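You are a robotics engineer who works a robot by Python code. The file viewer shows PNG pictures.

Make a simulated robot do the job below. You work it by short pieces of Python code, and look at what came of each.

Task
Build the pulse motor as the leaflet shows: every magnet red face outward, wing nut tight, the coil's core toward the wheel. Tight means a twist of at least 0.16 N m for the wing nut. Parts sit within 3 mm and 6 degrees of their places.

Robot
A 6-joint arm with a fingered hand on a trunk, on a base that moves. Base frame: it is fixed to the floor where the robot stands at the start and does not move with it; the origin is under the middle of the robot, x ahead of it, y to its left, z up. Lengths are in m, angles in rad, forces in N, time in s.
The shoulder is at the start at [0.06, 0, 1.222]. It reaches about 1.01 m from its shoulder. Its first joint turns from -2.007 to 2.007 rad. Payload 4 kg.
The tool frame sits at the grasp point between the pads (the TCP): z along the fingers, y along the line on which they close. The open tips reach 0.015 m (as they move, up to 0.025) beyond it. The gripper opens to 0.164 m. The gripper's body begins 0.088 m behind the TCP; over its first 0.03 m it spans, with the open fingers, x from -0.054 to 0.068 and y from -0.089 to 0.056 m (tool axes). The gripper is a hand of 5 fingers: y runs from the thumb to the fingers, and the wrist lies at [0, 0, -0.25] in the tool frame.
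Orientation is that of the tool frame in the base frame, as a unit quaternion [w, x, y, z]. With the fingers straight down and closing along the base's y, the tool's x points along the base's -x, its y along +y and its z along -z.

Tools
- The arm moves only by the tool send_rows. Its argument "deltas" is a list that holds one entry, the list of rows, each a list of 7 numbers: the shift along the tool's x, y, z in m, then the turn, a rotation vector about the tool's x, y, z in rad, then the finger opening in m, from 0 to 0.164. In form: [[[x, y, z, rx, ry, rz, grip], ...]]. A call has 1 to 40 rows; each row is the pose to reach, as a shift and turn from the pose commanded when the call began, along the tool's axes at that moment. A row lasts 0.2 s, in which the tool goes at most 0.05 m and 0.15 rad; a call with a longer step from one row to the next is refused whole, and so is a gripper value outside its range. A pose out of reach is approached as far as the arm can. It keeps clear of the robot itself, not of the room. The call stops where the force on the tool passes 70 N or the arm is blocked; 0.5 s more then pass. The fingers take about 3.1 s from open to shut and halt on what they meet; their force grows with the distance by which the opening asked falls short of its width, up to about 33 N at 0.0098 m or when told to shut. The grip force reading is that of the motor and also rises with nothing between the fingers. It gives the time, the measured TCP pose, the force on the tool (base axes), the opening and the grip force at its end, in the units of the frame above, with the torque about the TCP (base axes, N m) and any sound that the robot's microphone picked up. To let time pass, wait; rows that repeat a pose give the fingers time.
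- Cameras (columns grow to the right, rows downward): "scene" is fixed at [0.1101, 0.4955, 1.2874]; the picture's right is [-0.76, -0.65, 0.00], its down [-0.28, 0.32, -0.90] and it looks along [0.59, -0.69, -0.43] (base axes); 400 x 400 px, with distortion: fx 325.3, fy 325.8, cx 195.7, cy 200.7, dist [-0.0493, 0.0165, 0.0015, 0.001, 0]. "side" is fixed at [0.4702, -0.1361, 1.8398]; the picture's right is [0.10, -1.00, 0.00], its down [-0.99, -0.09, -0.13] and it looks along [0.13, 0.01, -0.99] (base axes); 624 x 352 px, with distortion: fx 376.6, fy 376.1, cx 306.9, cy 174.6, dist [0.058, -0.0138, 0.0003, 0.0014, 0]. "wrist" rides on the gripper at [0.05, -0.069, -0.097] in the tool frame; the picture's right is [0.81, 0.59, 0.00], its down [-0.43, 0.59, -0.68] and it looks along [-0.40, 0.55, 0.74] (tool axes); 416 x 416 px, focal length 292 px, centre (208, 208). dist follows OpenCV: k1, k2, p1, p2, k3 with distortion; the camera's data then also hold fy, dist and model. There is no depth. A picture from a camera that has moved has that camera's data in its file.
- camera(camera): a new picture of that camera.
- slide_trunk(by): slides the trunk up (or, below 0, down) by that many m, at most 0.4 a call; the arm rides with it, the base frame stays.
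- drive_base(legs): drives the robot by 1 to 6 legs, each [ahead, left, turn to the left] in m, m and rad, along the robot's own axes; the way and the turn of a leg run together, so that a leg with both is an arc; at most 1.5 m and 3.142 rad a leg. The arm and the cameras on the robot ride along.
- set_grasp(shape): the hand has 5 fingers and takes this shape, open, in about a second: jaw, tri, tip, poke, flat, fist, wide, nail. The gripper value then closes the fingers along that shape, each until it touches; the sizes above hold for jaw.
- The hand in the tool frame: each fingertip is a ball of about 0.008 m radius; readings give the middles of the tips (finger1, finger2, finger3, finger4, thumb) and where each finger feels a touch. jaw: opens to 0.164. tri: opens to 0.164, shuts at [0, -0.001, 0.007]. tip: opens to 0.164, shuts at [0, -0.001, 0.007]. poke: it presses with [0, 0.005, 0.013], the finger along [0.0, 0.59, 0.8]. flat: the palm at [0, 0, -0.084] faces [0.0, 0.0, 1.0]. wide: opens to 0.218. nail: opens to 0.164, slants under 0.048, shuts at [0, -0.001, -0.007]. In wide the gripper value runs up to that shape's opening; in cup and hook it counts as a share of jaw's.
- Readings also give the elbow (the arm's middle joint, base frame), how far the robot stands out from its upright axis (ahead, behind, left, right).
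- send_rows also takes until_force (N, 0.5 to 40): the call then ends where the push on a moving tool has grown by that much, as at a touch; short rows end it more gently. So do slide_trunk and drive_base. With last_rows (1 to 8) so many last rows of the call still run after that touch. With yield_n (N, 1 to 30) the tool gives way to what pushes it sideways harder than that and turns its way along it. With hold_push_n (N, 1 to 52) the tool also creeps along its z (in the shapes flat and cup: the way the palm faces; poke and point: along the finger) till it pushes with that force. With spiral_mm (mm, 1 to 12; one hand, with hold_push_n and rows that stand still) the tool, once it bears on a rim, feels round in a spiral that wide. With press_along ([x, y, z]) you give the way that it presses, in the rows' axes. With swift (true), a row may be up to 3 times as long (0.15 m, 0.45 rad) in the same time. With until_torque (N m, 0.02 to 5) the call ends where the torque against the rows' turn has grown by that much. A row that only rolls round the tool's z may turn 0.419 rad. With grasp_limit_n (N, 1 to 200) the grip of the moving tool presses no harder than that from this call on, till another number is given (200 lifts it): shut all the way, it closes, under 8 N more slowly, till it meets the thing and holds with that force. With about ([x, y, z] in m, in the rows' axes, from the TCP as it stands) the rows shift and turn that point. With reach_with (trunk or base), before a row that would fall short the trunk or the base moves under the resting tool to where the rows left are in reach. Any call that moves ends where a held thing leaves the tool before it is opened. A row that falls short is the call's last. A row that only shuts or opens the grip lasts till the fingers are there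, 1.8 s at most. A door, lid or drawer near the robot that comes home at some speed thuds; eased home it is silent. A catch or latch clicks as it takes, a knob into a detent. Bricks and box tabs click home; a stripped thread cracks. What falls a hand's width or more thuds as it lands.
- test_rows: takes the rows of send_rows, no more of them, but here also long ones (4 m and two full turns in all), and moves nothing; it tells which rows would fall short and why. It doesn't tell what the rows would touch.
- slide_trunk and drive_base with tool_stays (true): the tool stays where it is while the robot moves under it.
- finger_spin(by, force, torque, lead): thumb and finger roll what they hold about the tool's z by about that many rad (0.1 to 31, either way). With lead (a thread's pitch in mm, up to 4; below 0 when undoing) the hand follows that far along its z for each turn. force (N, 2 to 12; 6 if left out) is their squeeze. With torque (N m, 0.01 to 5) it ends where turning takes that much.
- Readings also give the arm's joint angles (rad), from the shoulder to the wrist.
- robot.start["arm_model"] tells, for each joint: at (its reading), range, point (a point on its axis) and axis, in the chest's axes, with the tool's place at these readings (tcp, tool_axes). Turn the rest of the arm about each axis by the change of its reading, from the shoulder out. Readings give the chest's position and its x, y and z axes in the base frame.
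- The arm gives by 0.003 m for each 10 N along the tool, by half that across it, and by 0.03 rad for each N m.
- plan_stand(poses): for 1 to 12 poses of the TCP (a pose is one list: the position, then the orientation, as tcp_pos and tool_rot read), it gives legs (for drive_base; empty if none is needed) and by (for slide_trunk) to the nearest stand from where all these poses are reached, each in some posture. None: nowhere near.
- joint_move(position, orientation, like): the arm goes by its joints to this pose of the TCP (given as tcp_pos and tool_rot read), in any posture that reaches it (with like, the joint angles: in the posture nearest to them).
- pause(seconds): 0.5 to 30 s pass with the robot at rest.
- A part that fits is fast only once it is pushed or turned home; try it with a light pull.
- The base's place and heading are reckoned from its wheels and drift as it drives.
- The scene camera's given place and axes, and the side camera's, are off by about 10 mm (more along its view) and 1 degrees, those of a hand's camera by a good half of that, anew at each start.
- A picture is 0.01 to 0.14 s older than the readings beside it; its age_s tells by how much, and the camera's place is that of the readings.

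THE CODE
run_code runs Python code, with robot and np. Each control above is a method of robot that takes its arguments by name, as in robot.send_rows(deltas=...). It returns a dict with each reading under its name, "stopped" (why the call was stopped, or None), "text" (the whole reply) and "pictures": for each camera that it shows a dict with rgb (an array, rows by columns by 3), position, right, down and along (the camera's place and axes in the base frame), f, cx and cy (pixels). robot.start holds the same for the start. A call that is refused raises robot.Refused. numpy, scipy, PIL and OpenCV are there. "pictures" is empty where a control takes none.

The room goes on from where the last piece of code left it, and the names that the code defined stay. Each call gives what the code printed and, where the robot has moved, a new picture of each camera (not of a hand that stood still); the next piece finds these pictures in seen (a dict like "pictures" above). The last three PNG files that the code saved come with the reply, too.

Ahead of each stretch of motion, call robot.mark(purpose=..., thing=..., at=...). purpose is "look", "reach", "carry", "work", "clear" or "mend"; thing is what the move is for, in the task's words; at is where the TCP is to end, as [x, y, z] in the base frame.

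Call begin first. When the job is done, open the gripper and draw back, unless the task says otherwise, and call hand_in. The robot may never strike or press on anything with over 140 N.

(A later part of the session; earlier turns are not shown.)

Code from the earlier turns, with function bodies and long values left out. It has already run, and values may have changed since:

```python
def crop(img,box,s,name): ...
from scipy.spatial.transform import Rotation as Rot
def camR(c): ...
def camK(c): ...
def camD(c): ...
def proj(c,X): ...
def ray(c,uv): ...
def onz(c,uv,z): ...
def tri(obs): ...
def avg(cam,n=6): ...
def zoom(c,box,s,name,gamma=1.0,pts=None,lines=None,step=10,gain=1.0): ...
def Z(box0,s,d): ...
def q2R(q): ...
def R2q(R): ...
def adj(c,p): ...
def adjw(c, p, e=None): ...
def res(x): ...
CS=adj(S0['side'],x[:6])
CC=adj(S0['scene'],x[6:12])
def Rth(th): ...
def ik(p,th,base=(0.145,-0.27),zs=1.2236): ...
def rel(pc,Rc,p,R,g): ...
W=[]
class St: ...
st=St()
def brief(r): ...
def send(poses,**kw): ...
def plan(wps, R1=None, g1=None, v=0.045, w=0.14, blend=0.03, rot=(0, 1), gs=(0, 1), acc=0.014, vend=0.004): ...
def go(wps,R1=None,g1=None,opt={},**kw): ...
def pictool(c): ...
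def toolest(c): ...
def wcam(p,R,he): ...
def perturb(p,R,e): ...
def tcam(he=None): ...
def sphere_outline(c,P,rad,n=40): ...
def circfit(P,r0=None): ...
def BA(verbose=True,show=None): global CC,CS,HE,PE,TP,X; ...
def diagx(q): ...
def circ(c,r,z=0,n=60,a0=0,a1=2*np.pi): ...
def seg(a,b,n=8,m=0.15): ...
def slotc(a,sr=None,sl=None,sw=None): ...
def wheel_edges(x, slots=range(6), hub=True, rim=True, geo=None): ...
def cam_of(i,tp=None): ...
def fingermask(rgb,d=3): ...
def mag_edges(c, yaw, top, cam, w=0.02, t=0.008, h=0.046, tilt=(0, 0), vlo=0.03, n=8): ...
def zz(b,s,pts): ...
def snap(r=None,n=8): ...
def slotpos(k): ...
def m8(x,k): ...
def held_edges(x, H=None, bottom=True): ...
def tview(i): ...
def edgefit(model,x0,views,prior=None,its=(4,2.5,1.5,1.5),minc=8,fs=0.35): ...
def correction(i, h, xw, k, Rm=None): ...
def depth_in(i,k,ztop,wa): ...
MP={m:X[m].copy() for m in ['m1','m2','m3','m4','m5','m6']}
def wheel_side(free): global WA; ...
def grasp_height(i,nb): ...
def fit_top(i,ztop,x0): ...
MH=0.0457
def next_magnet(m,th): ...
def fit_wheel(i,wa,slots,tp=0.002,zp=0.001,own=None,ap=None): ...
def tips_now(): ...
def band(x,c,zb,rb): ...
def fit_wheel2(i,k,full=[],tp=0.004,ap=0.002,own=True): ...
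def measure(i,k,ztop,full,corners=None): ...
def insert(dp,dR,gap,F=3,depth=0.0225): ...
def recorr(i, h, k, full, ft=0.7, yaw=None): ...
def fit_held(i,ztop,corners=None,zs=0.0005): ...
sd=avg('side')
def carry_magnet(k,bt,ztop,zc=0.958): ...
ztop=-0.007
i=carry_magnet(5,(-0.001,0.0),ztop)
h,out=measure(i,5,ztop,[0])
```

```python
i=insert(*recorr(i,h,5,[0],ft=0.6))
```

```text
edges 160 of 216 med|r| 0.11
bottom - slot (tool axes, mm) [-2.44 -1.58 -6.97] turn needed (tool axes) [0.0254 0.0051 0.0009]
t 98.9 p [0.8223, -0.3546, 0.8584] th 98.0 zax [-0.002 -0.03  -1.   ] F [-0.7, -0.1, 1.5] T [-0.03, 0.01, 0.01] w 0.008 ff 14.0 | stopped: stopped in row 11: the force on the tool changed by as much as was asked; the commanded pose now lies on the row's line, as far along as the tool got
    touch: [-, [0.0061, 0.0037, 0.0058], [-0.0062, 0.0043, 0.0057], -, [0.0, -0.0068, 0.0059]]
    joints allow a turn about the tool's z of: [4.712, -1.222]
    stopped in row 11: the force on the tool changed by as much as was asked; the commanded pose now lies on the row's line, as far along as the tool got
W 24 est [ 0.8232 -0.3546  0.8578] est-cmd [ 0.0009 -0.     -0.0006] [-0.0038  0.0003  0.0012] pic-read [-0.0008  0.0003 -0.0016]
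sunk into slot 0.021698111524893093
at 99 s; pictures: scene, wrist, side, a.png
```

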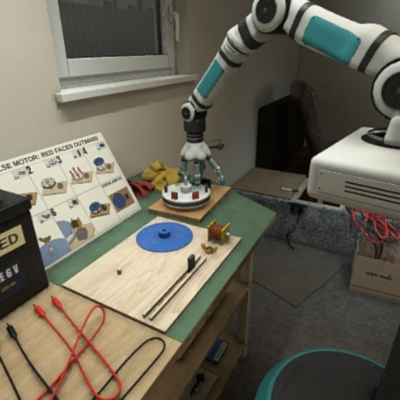

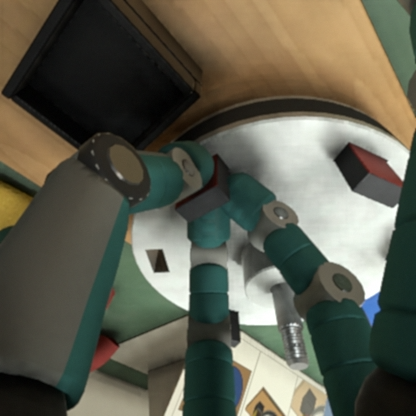

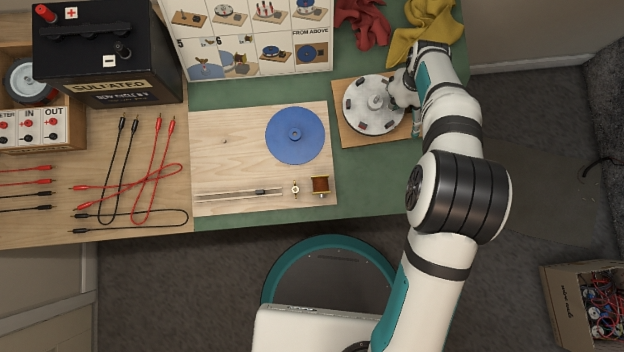

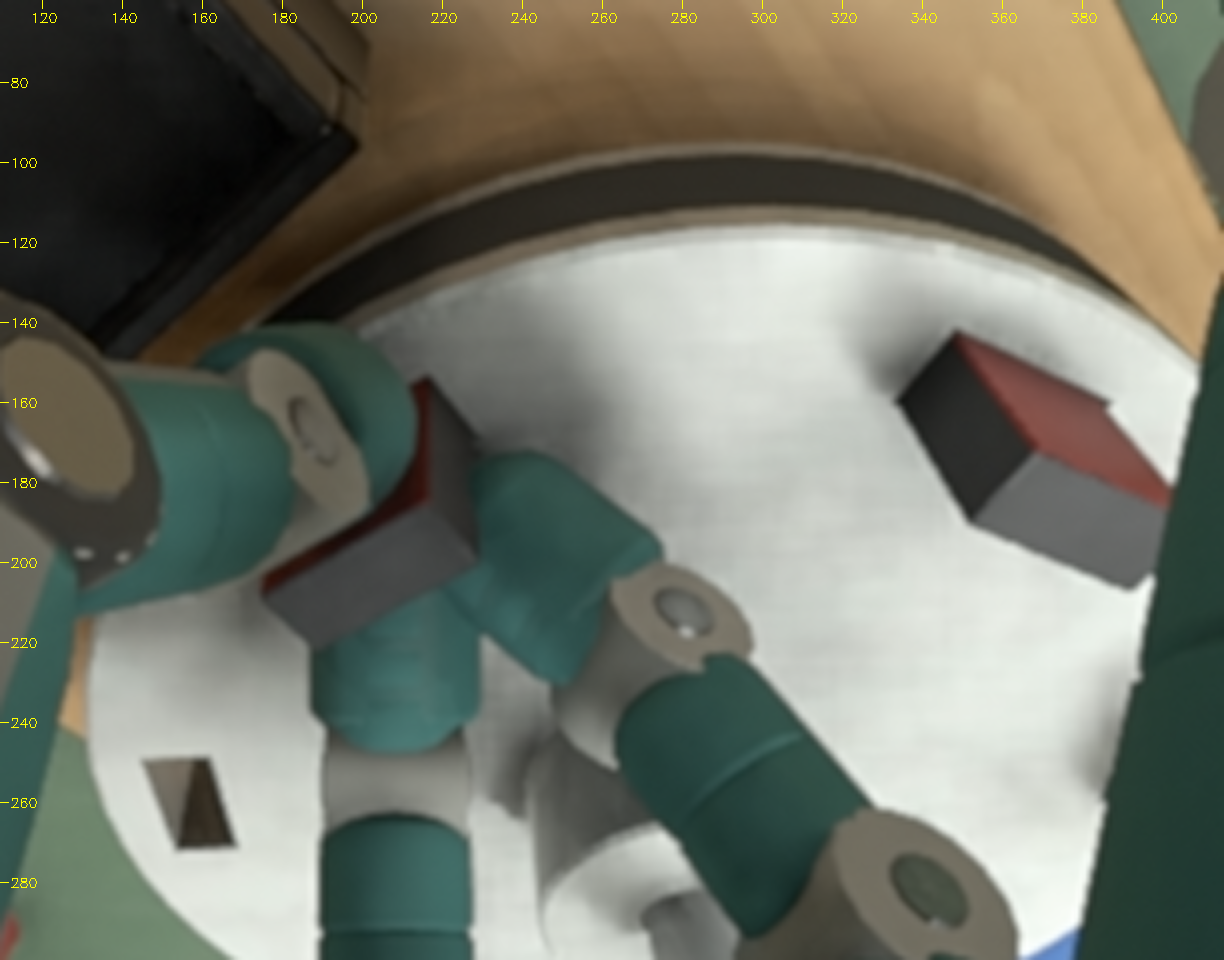

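```python
print(tri([(cam_of(8,TP[8]),(165.3,194.7)),(cam_of(9),(153.1,236.6)),(CS,(294.1,180.7)),(CC,(202,243.9))]))
print(tri([(CS,(294.9,197.3)),(CC,(215.7,247.5))]))
Rr=Rth(190.6); print([MP['m5']+Rr@[0,0.0006,0.003]+Rr@np.array(t) for t in ([0.11,-0.036,-0.008],[0.089,-0.029,0.005])])
```

```text
(array([ 0.5878, -0.0911,  0.81  ]), [array([ 0.9, -0.2]), array([ 0.4, -0.8]), array([0.3, 0.4]), array([-0.3, -0.3])])
(array([ 0.5438, -0.0967,  0.8125]), [array([-0.1, -0.1]), array([0.2, 0. ])])
[array([ 0.6039, -0.1027,  0.8394]), array([ 0.5931, -0.0834,  0.8264])]
at 99 s; pictures: none, as the robot has not moved
```

```python
MP['m5'][2]+=0.0015
st.p=st.p+[0.0007,0,0]
i=next_magnet('m5',190.6)
sd=avg('side'); zoom(sd,(335,60,435,145),8,'b.png')
wheel_side([0]); ztop=toolest(W[i])[0][2]-0.8344; print(ztop)
```

```text
21 rows
t 105.6 p [0.5475, -0.0012, 0.8315] th -169.4 zax [ 0.001  0.002 -1.   ] F [0.3, 0.1, 0.6] T [-0.02, 0.01, 0.01] w 0.0084 ff 14.2 | stopped: None
    touch: [-, [0.0048, 0.0047, 0.0071], [-0.0051, 0.0054, 0.0069], -, [-0.0001, -0.0077, 0.0062]]
    joints allow a turn about the tool's z of: [5.585, -0.349]
[[0.111, -0.0359, -0.0093], [0.0067, 0.01, 0.0064], [-0.0077, 0.0096, 0.0067], [-0.1121, -0.0365, -0.0098], [-0.0001, -0.012, 0.0067]]
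W 25 est [ 0.5484 -0.0009  0.8317] est-cmd [ 0.0001  0.0003 -0.0012] [ 0.0022  0.     -0.002 ] pic-read [-0.0009  0.0009 -0.0001]
  edges 30 of 30 med|r| 0.10
wheel from side [ 0.8162 -0.2854] -22.253749399318064
-0.0027151457029249704
at 106 s; pictures: scene, wrist, side, a.png, b.png
```

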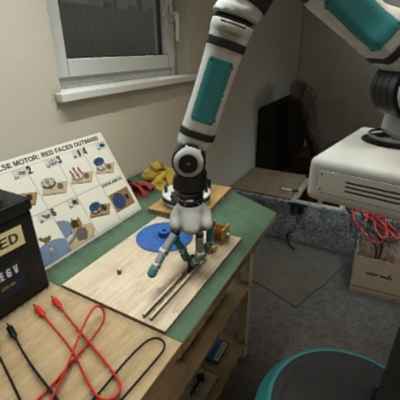

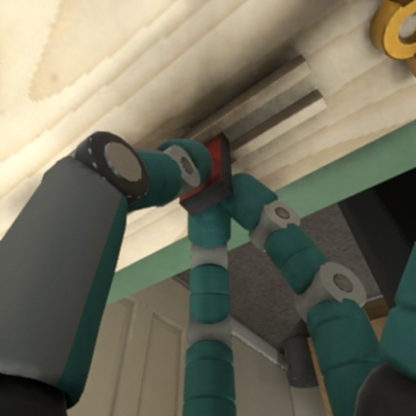

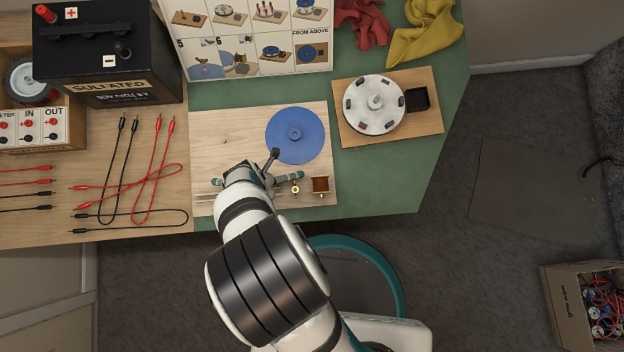

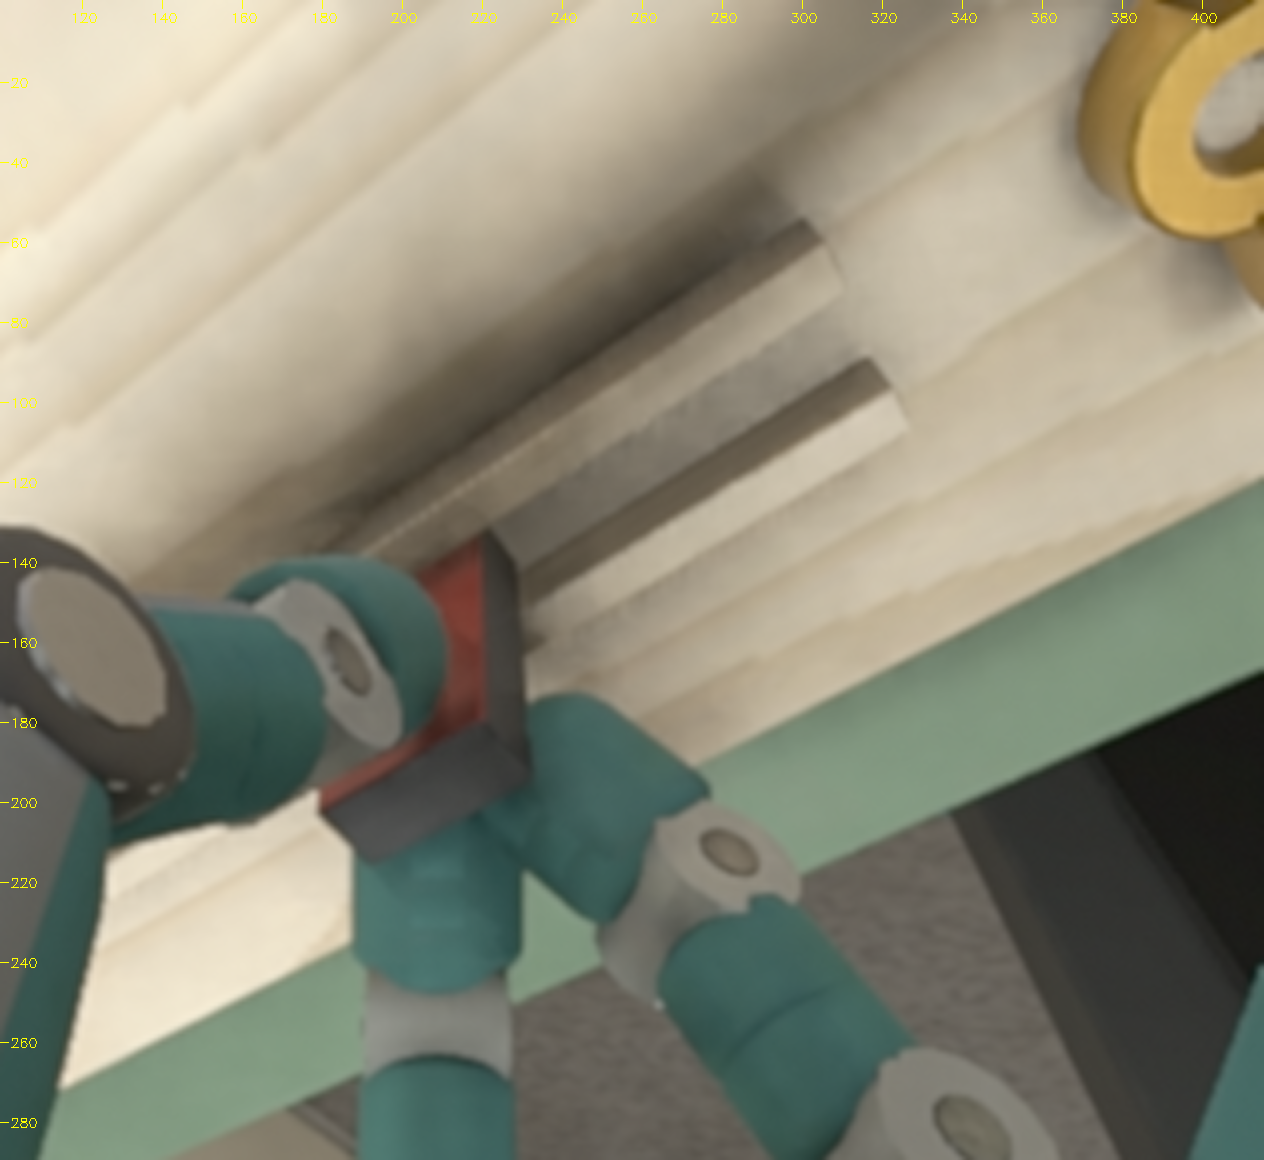

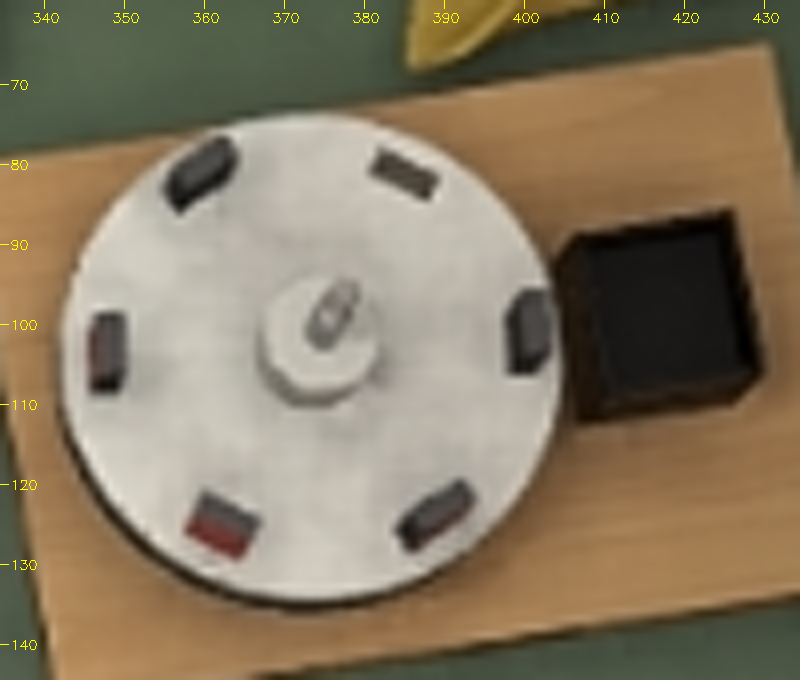

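```python
ztop=-0.0045
i=carry_magnet(0,(-0.0005,-0.0005),ztop)
h,out=measure(i,0,ztop,[])
```

```text
t 109.4 p [0.8813, -0.3129, 0.8866] th 157.7 zax [-0.001 -0.006 -1.   ] F [-0.5, 0.4, 0.0] T [0.03, -0.02, 0.01] w 0.0077 ff 13.9 | stopped: None
    touch: [-, [0.0053, 0.0059, 0.0058], [-0.0051, 0.0039, 0.0058], -, [0.0008, -0.0071, 0.0058]]
    joints allow a turn about the tool's z of: [5.76, -0.175]
[[0.0886, -0.0285, 0.0051], [0.0072, 0.0091, 0.0066], [-0.0059, 0.0094, 0.0062], [-0.0895, -0.0291, 0.0043], [-0.0002, -0.0114, 0.0062]]
W 26 est [ 0.8821 -0.3137  0.8872] est-cmd [ 0.0006 -0.001  -0.0011] [-0.0046  0.0004 -0.0016] pic-read [-0.0011 -0.0012  0.0007]
  edges 57 of 75 med|r| 0.26
  held [-0.0004 -0.0019 -0.0044 -0.0306  0.0189  0.0252] pinch y -0.0015668408862952276 by tips -0.0012749999999999997 foot [ 0.0004 -0.0005  0.0413]
  edges 123 of 191 med|r| 0.10
  wheel [ 0.8166 -0.2856  0.8399 -0.0011 -0.0014 -0.3868] -22.162536752368208
bottom - slot (tool axes, mm) [ 1.91 -0.79 -5.89] turn needed (tool axes) [ 0.0293 -0.0233 -0.0283]
  dp [-0.0015  0.0016 -0.    ] gap 0.005895046704869733
at 109 s; pictures: scene, wrist, side, a.png, b.png
```

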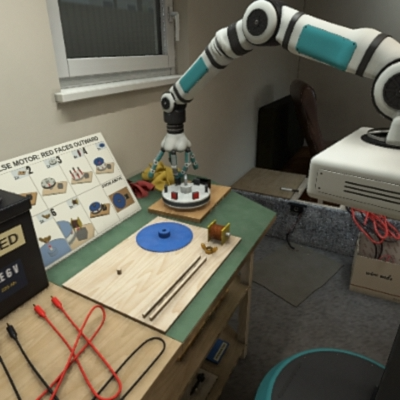

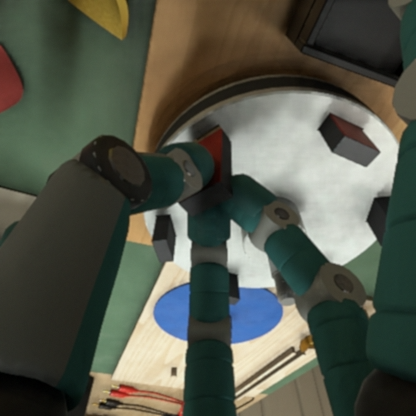

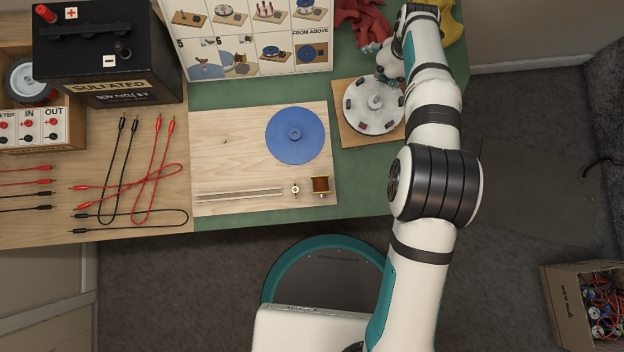

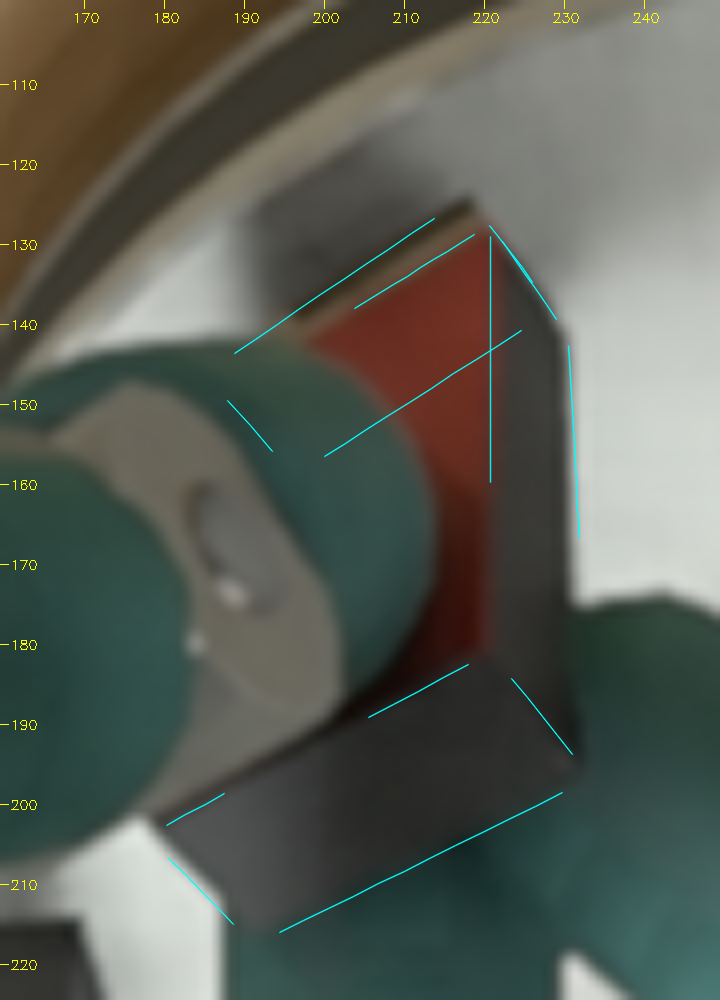

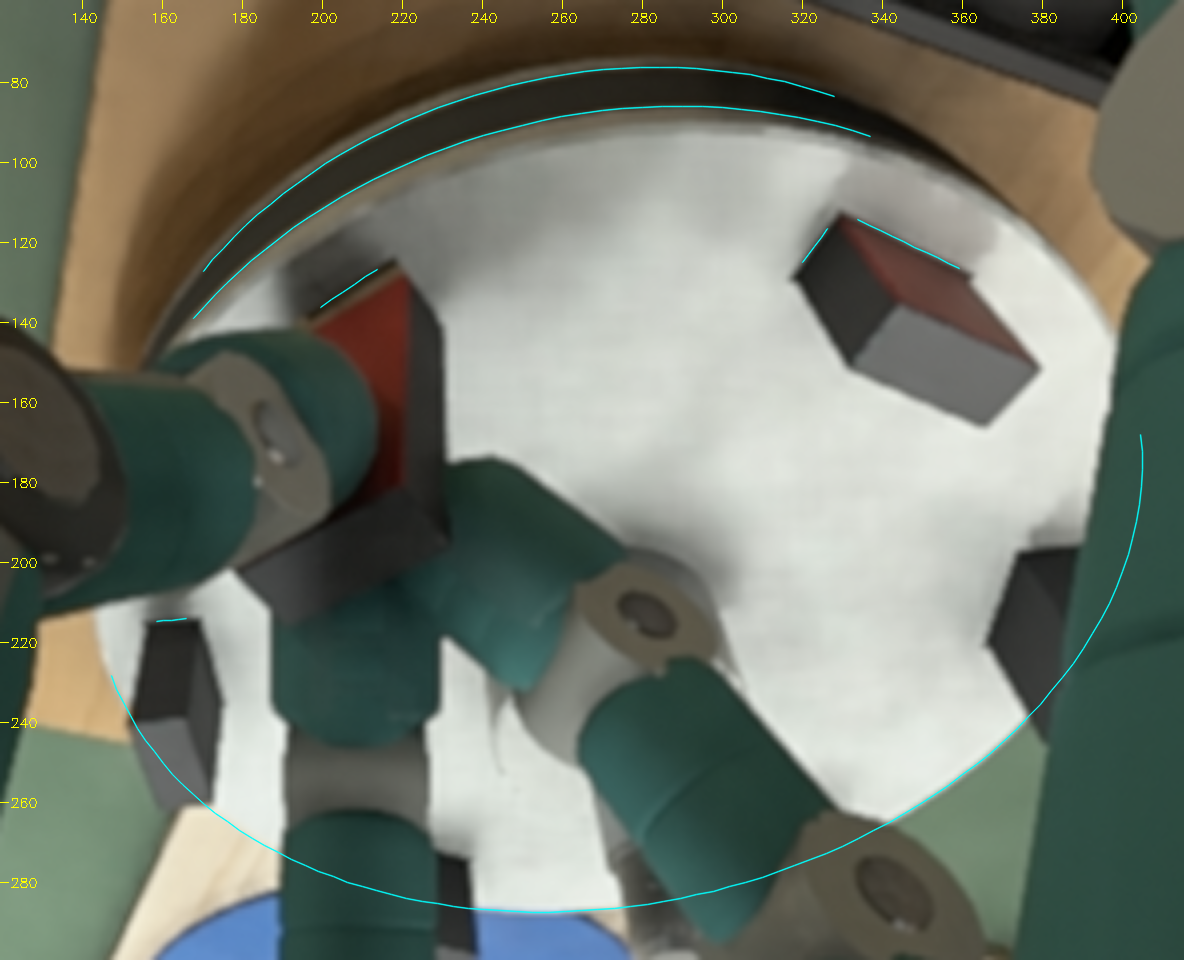

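```python
i=insert(*recorr(i,h,0,[],ft=0.7,yaw=0.02))
```

```text
edges 123 of 191 med|r| 0.10
bottom - slot (tool axes, mm) [ 1.91 -0.79 -5.89] turn needed (tool axes) [ 0.0201 -0.0177 -0.0231]
t 112.0 p [0.8803, -0.3118, 0.86] th 159.1 zax [ 0.029  0.008 -1.   ] F [0.2, -0.2, 1.1] T [0.01, -0.01, 0.03] w 0.0077 ff 14.1 | stopped: None
    touch: [-, [0.0067, 0.0033, 0.0068], [-0.0057, 0.0046, 0.0065], -, [0.0, -0.0073, 0.0065]]
    joints allow a turn about the tool's z of: [5.76, -0.175]
W 27 est [ 0.8811 -0.3123  0.86  ] est-cmd [ 0.0007 -0.0013  0.0002] [-0.0016 -0.004   0.0001] pic-read [-0.0011 -0.0008 -0.0004]
sunk into slot 0.021259835449073505
at 112 s; pictures: scene, wrist, side, a.png
```

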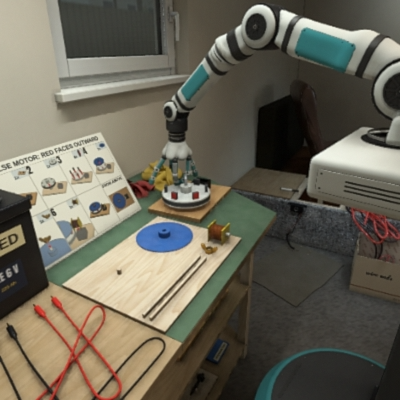

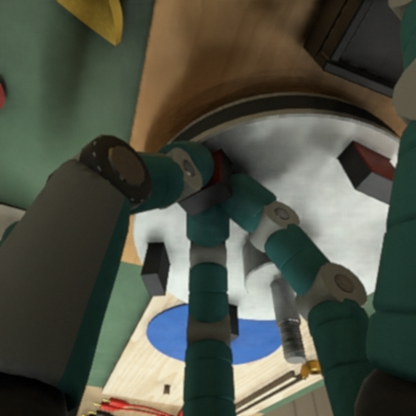

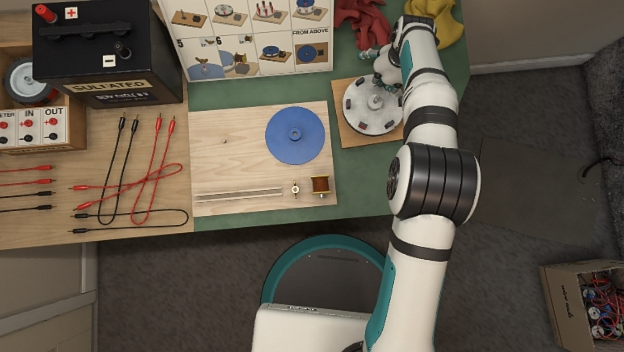

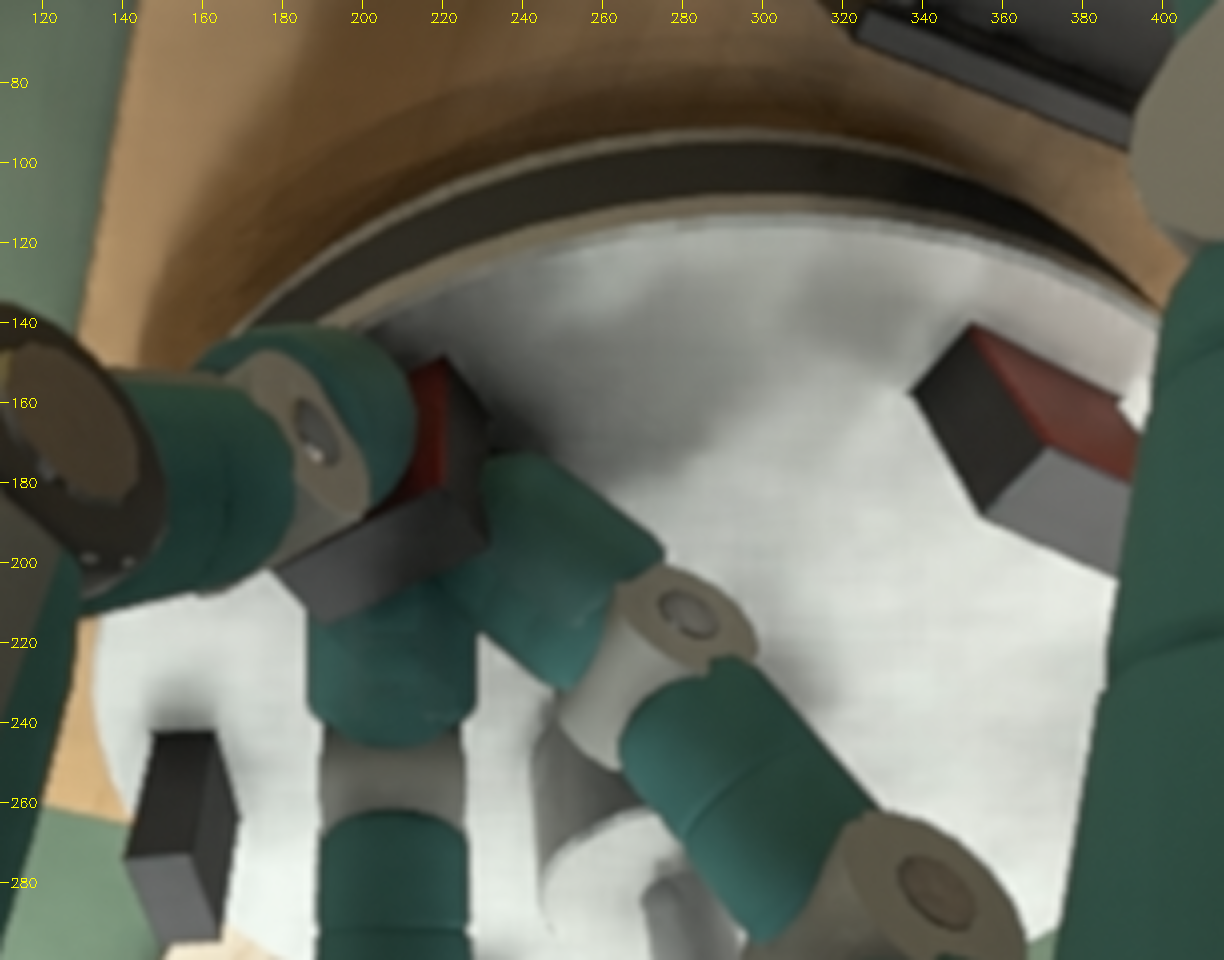

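```python
c2=cam_of(2,TP[2]); c8=cam_of(8,TP[8]); c8['mask']=fingermask(c8['rgb']); c1=cam_of(1,TP[1]); c1['mask']=fingermask(c1['rgb'])
def arc_toward(cen,cam,r,z,half,n=30,away=False):
    d=cam['position'][:2]-cen[:2]; a=np.arctan2(d[1],d[0])+(np.pi if away else 0); return circ(cen,r,z,n,a-half,a+half)
VL=[c2,c8,c1]
def lidm(x,k):
    c=VL[k]; cen=x[:2]
    return [(arc_toward(cen,c,x[2],x[3],1.5,60,True),0),(circ(cen,x[4],x[5],24),0),(arc_toward(cen,c,x[6],x[5],1.1),0),(arc_toward(cen,c,x[6],x[3],1.1),0)]
xl=edgefit(lidm,[0.7207,-0.0779,0.084,0.7925,0.0062,0.811,0.0175],VL,its=(4,3,2,1.5),minc=4); print('lid',xl)
zoom(c8,(150,200,330,320),6,'a.png',lines=[proj(c8,P) for P,s in lidm(xl,1)])
zoom(W[15],(265,275,320,375),12,'b.png',gamma=0.8)
zoom(W[21],(270,275,325,375),12,'c.png',gamma=0.8)
```

```text
  edges 354 of 432 med|r| 0.23
lid [ 0.7208 -0.0776  0.0835  0.7941  0.006   0.8103  0.0176]
at 112 s; pictures: a.png, b.png, c.png
```

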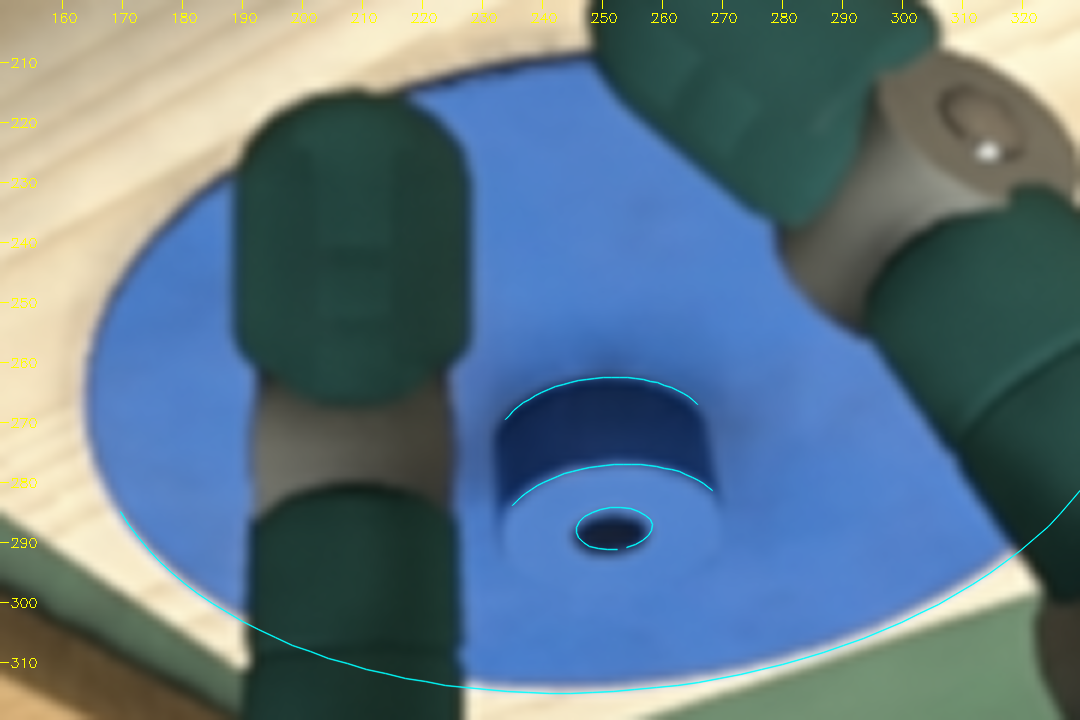

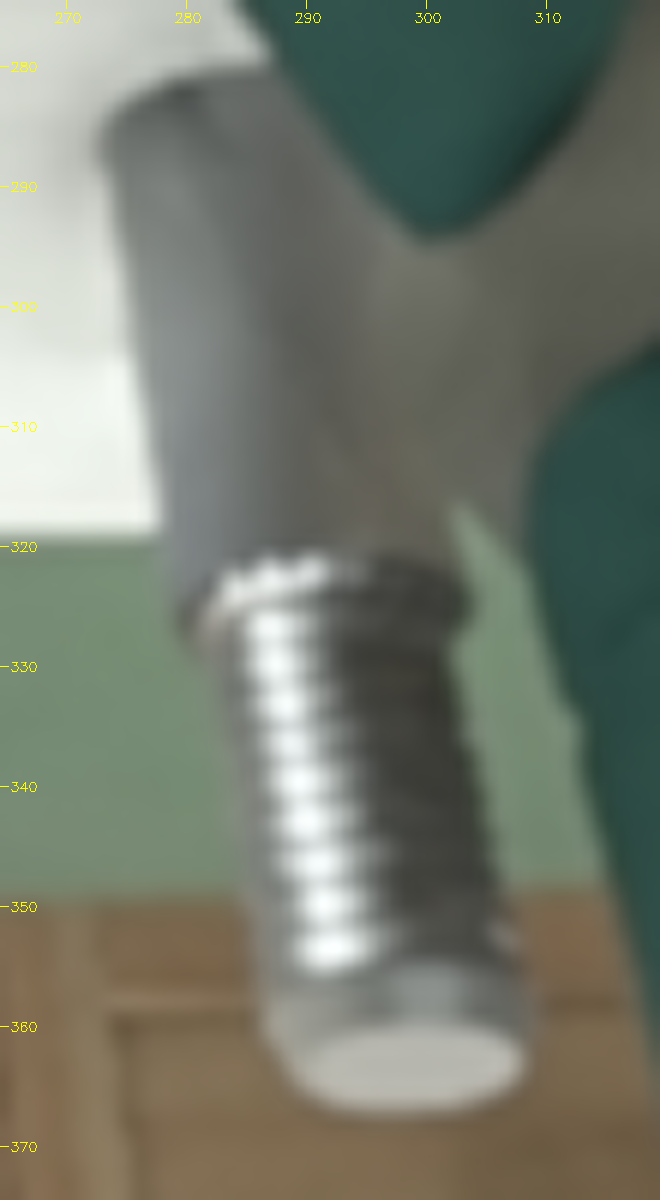

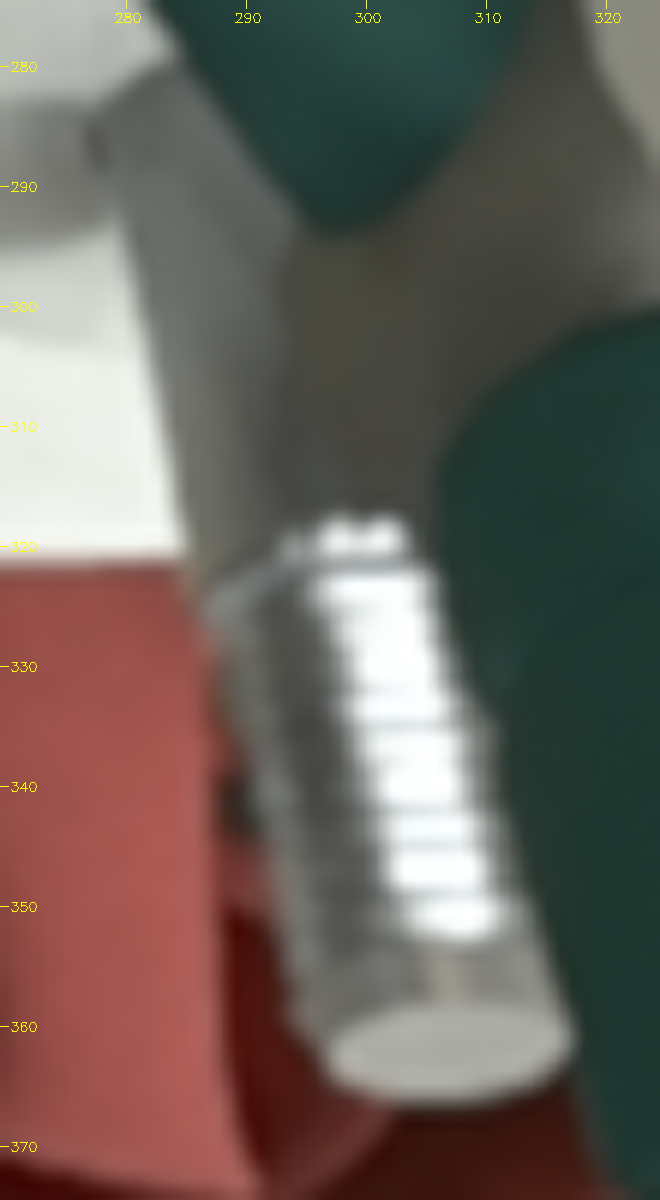

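```python
st.p=st.p+[0.0005,-0.0006,-0.0003]
R=Rth(135); tgt=np.array([0.7208,-0.0778,0.8125])+R@[0,0.0005,0]
robot.mark(purpose="reach",thing="lid",at=list(tgt.round(4)))
ps=[(st.p.copy(),st.R,0.028)]; st.g=0.028
ps+=plan([np.r_[st.p[:2],0.935],np.r_[tgt[:2],0.935],tgt],R,0.056,blend=[0.03,0.06],rot=(0.2,0.75),gs=(0.2,0.6),acc=0.011,vend=0.003)
ps+=[(tgt,R,0.02)]
r=send(ps,grasp_limit_n=20); print(r['fingertips'])
i=snap(); zoom(W[i],(0,0,416,416),3,'a.png',gamma=0.7,step=20)
sd=avg('side'); zoom(sd,(335,60,435,145),8,'b.png')
sc=avg('scene'); zoom(sc,(140,160,240,230),10,'c.png',gamma=0.8)
```

```text
t 117.9 p [0.7191, -0.0778, 0.8117] th 134.9 zax [ 0.003 -0.001 -1.   ] F [0.4, -0.4, 0.5] T [0.02, 0.01, -0.02] w 0.0352 ff 14.2 | stopped: None
    touch: [-, [0.0098, 0.0143, 0.0058], [-0.0112, 0.0142, 0.0064], -, [0.001, -0.0181, 0.005]]
    joints allow a turn about the tool's z of: [4.887, -1.047]
[[0.1016, -0.0325, -0.0011], [0.0131, 0.0186, 0.0067], [-0.014, 0.0192, 0.0061], [-0.1004, -0.0328, -0.0014], [0.0003, -0.0226, 0.0054]]
W 28 est [ 0.7197 -0.0775  0.812 ] est-cmd [-0.0007 -0.0001 -0.0005] [-0.0023 -0.0026 -0.0003] pic-read [-0.0014  0.0008  0.    ]
at 118 s; pictures: scene, wrist, side, a.png, b.png, c.png
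```

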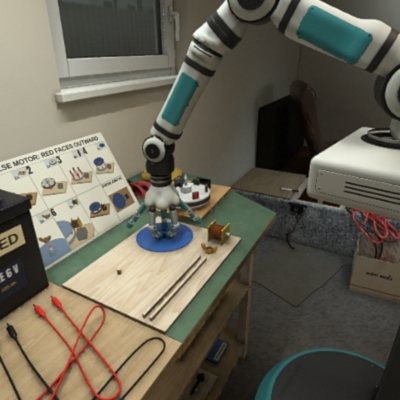

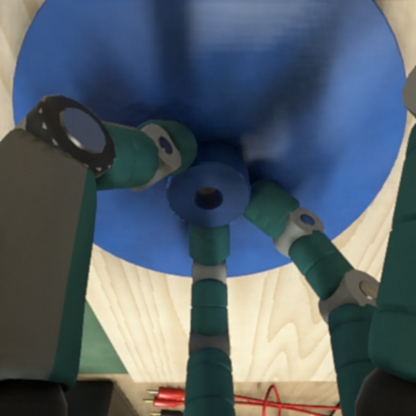

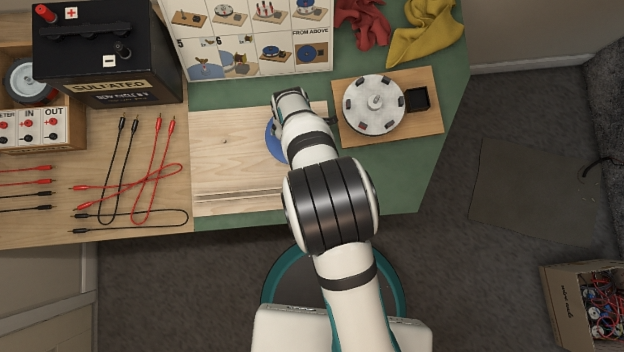

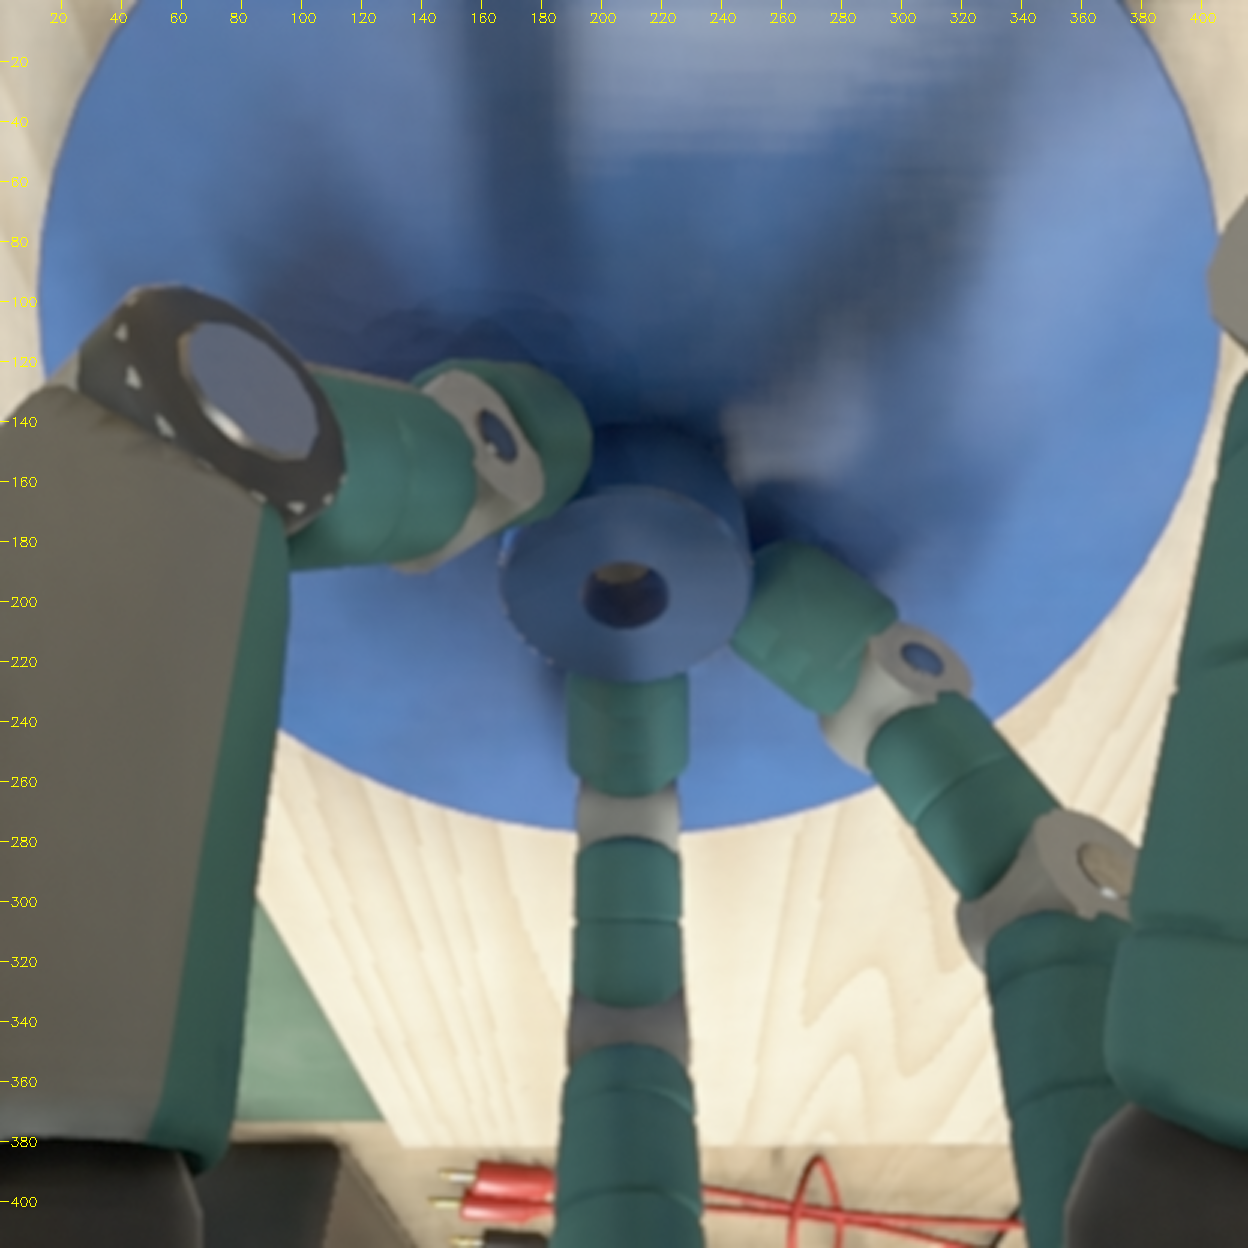

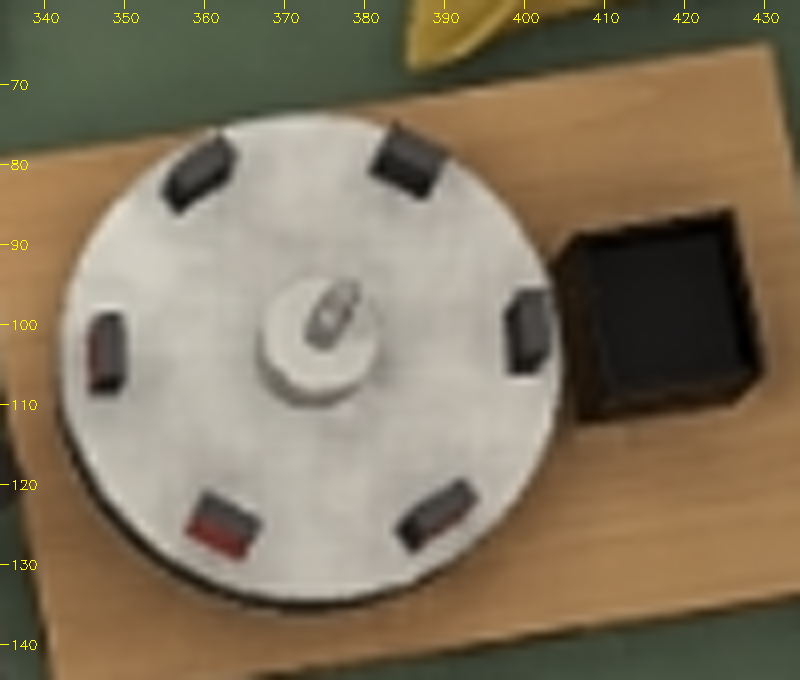

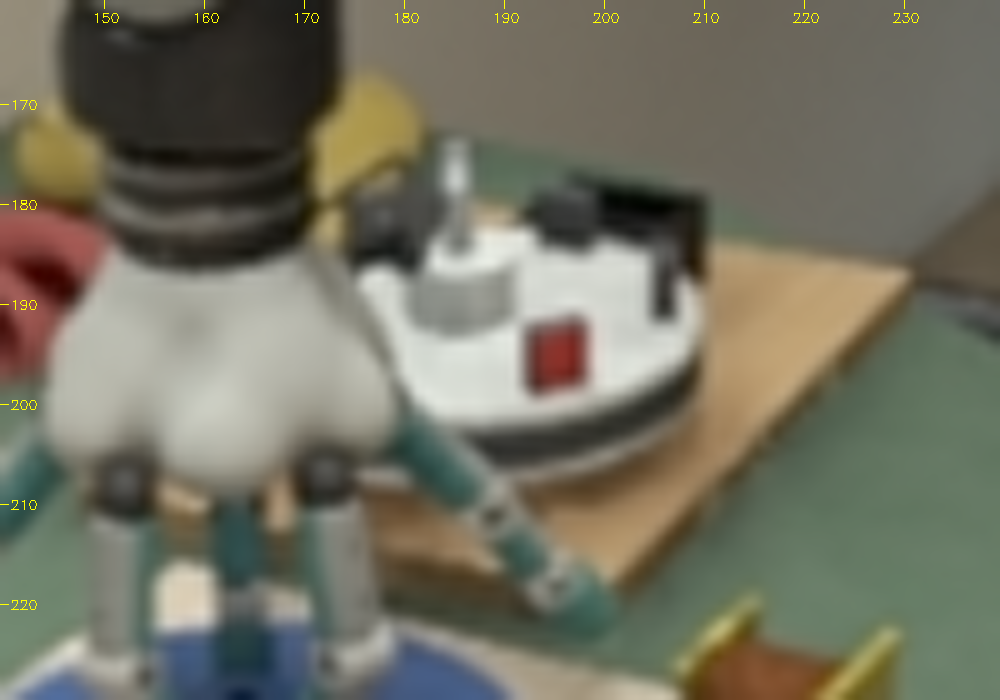

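```python
def lid_edges(x,cam,top=True):
    # x: centre of the disc's upper face (3) and tilt (2)
    R=Rot.from_rotvec([x[3],x[4],0]).as_matrix(); lc=dict(position=R.T@(cam['position']-x[:3])); o=np.zeros(2)
    E=[arc_toward(o,lc,LR,0,2.2,110,True),circ(o,0.0061,LH,30),arc_toward(o,lc,0.0176,LH,1.0,20),arc_toward(o,lc,0.0176,0,0.5,8)]
    return [(P@R.T+x[:3],0) for P in E]
LR,LH=0.0835,0.0165
c=cam_of(i); c['mask']=fingermask(c['rgb'])
def lm(x,k):
    global LR,LH
    LR,LH=x[3],x[4]; return lid_edges(np.r_[x[:3],0,0],c)
xl0=edgefit(lm,[0.7208,-0.0777,0.794,0.0835,0.0165],[c],its=(5,3,2,1.5),minc=3,prior=lambda x:[(x[2]-0.7938)/0.0005]); LR,LH=xl0[3:]; print(xl0)
p,Rr=toolest(W[i]); lt=Rr.T@(xl0[:3]-p); print('lid in tool',lt)
hov=np.r_[0.8162,-0.2855,0.9022+0.008+0.005]-st.R@lt+[0.0005,0,0]
robot.mark(purpose="carry",thing="lid",at=list(hov.round(4)))
r=go([np.r_[st.p[:2],0.95],np.r_[hov[:2],0.95],hov],None,blend=[0.04,0.012],v=0.035,acc=0.009,vend=0.003); print(r['fingertips'])
i=snap()
c=cam_of(i); c['mask']=fingermask(c['rgb']); p,Rr=toolest(W[i])
xl=edgefit(lambda x,k:lid_edges(x,c),np.r_[p+Rr@lt,0,0],[c],its=(6,4,2,1.5),minc=3); print(xl)
zoom(c,(0,0,416,300),3,'a.png',gamma=0.7,lines=[proj(c,P) for P,s in lid_edges(xl,c)])
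sd=avg('side'); cs=dict(CS,rgb=sd['rgb']); sc=avg('scene'); cc=dict(CC,rgb=sc['rgb'])
zoom(cs,(335,55,425,135),11,'b.png',lines=[proj(cs,circ(xl[:2],LR,xl[2],100))])
zoom(cc,(150,150,220,205),14,'c.png',lines=[proj(cc,circ(xl[:2],LR,xl[2],100))])
```

```text
edges 111 of 168 med|r| 0.27
[ 0.7194 -0.0772  0.7942  0.0845  0.0185]
lid in tool [-0.      0.0005  0.0178]
t 121.1 p [0.8162, -0.2858, 0.9311] th 134.9 zax [ 0.  0. -1.] F [0.1, -0.4, -1.4] T [0.0, 0.0, -0.02] w 0.0352 ff 20.0 | stopped: None
    touch: [-, [0.0102, 0.0138, 0.0053], [-0.0116, 0.0133, 0.0061], -, [0.0012, -0.0181, 0.0056]]
    joints allow a turn about the tool's z of: [5.236, -0.524]
[[0.0888, -0.0286, 0.0046], [0.0134, 0.0187, 0.0052], [-0.014, 0.0192, 0.0061], [-0.0903, -0.0295, 0.0052], [0.0003, -0.0226, 0.0054]]
W 29 est [ 0.8163 -0.286   0.9316] est-cmd [-0.0008 -0.0002 -0.0014] [-0.0023 -0.0011  0.0001] pic-read [-0.0024 -0.0001  0.0005]
  edges 112 of 168 med|r| 0.23
[ 0.8164 -0.2852  0.914  -0.0036  0.0035]
at 121 s; pictures: scene, wrist, side, a.png, b.png, c.png
```

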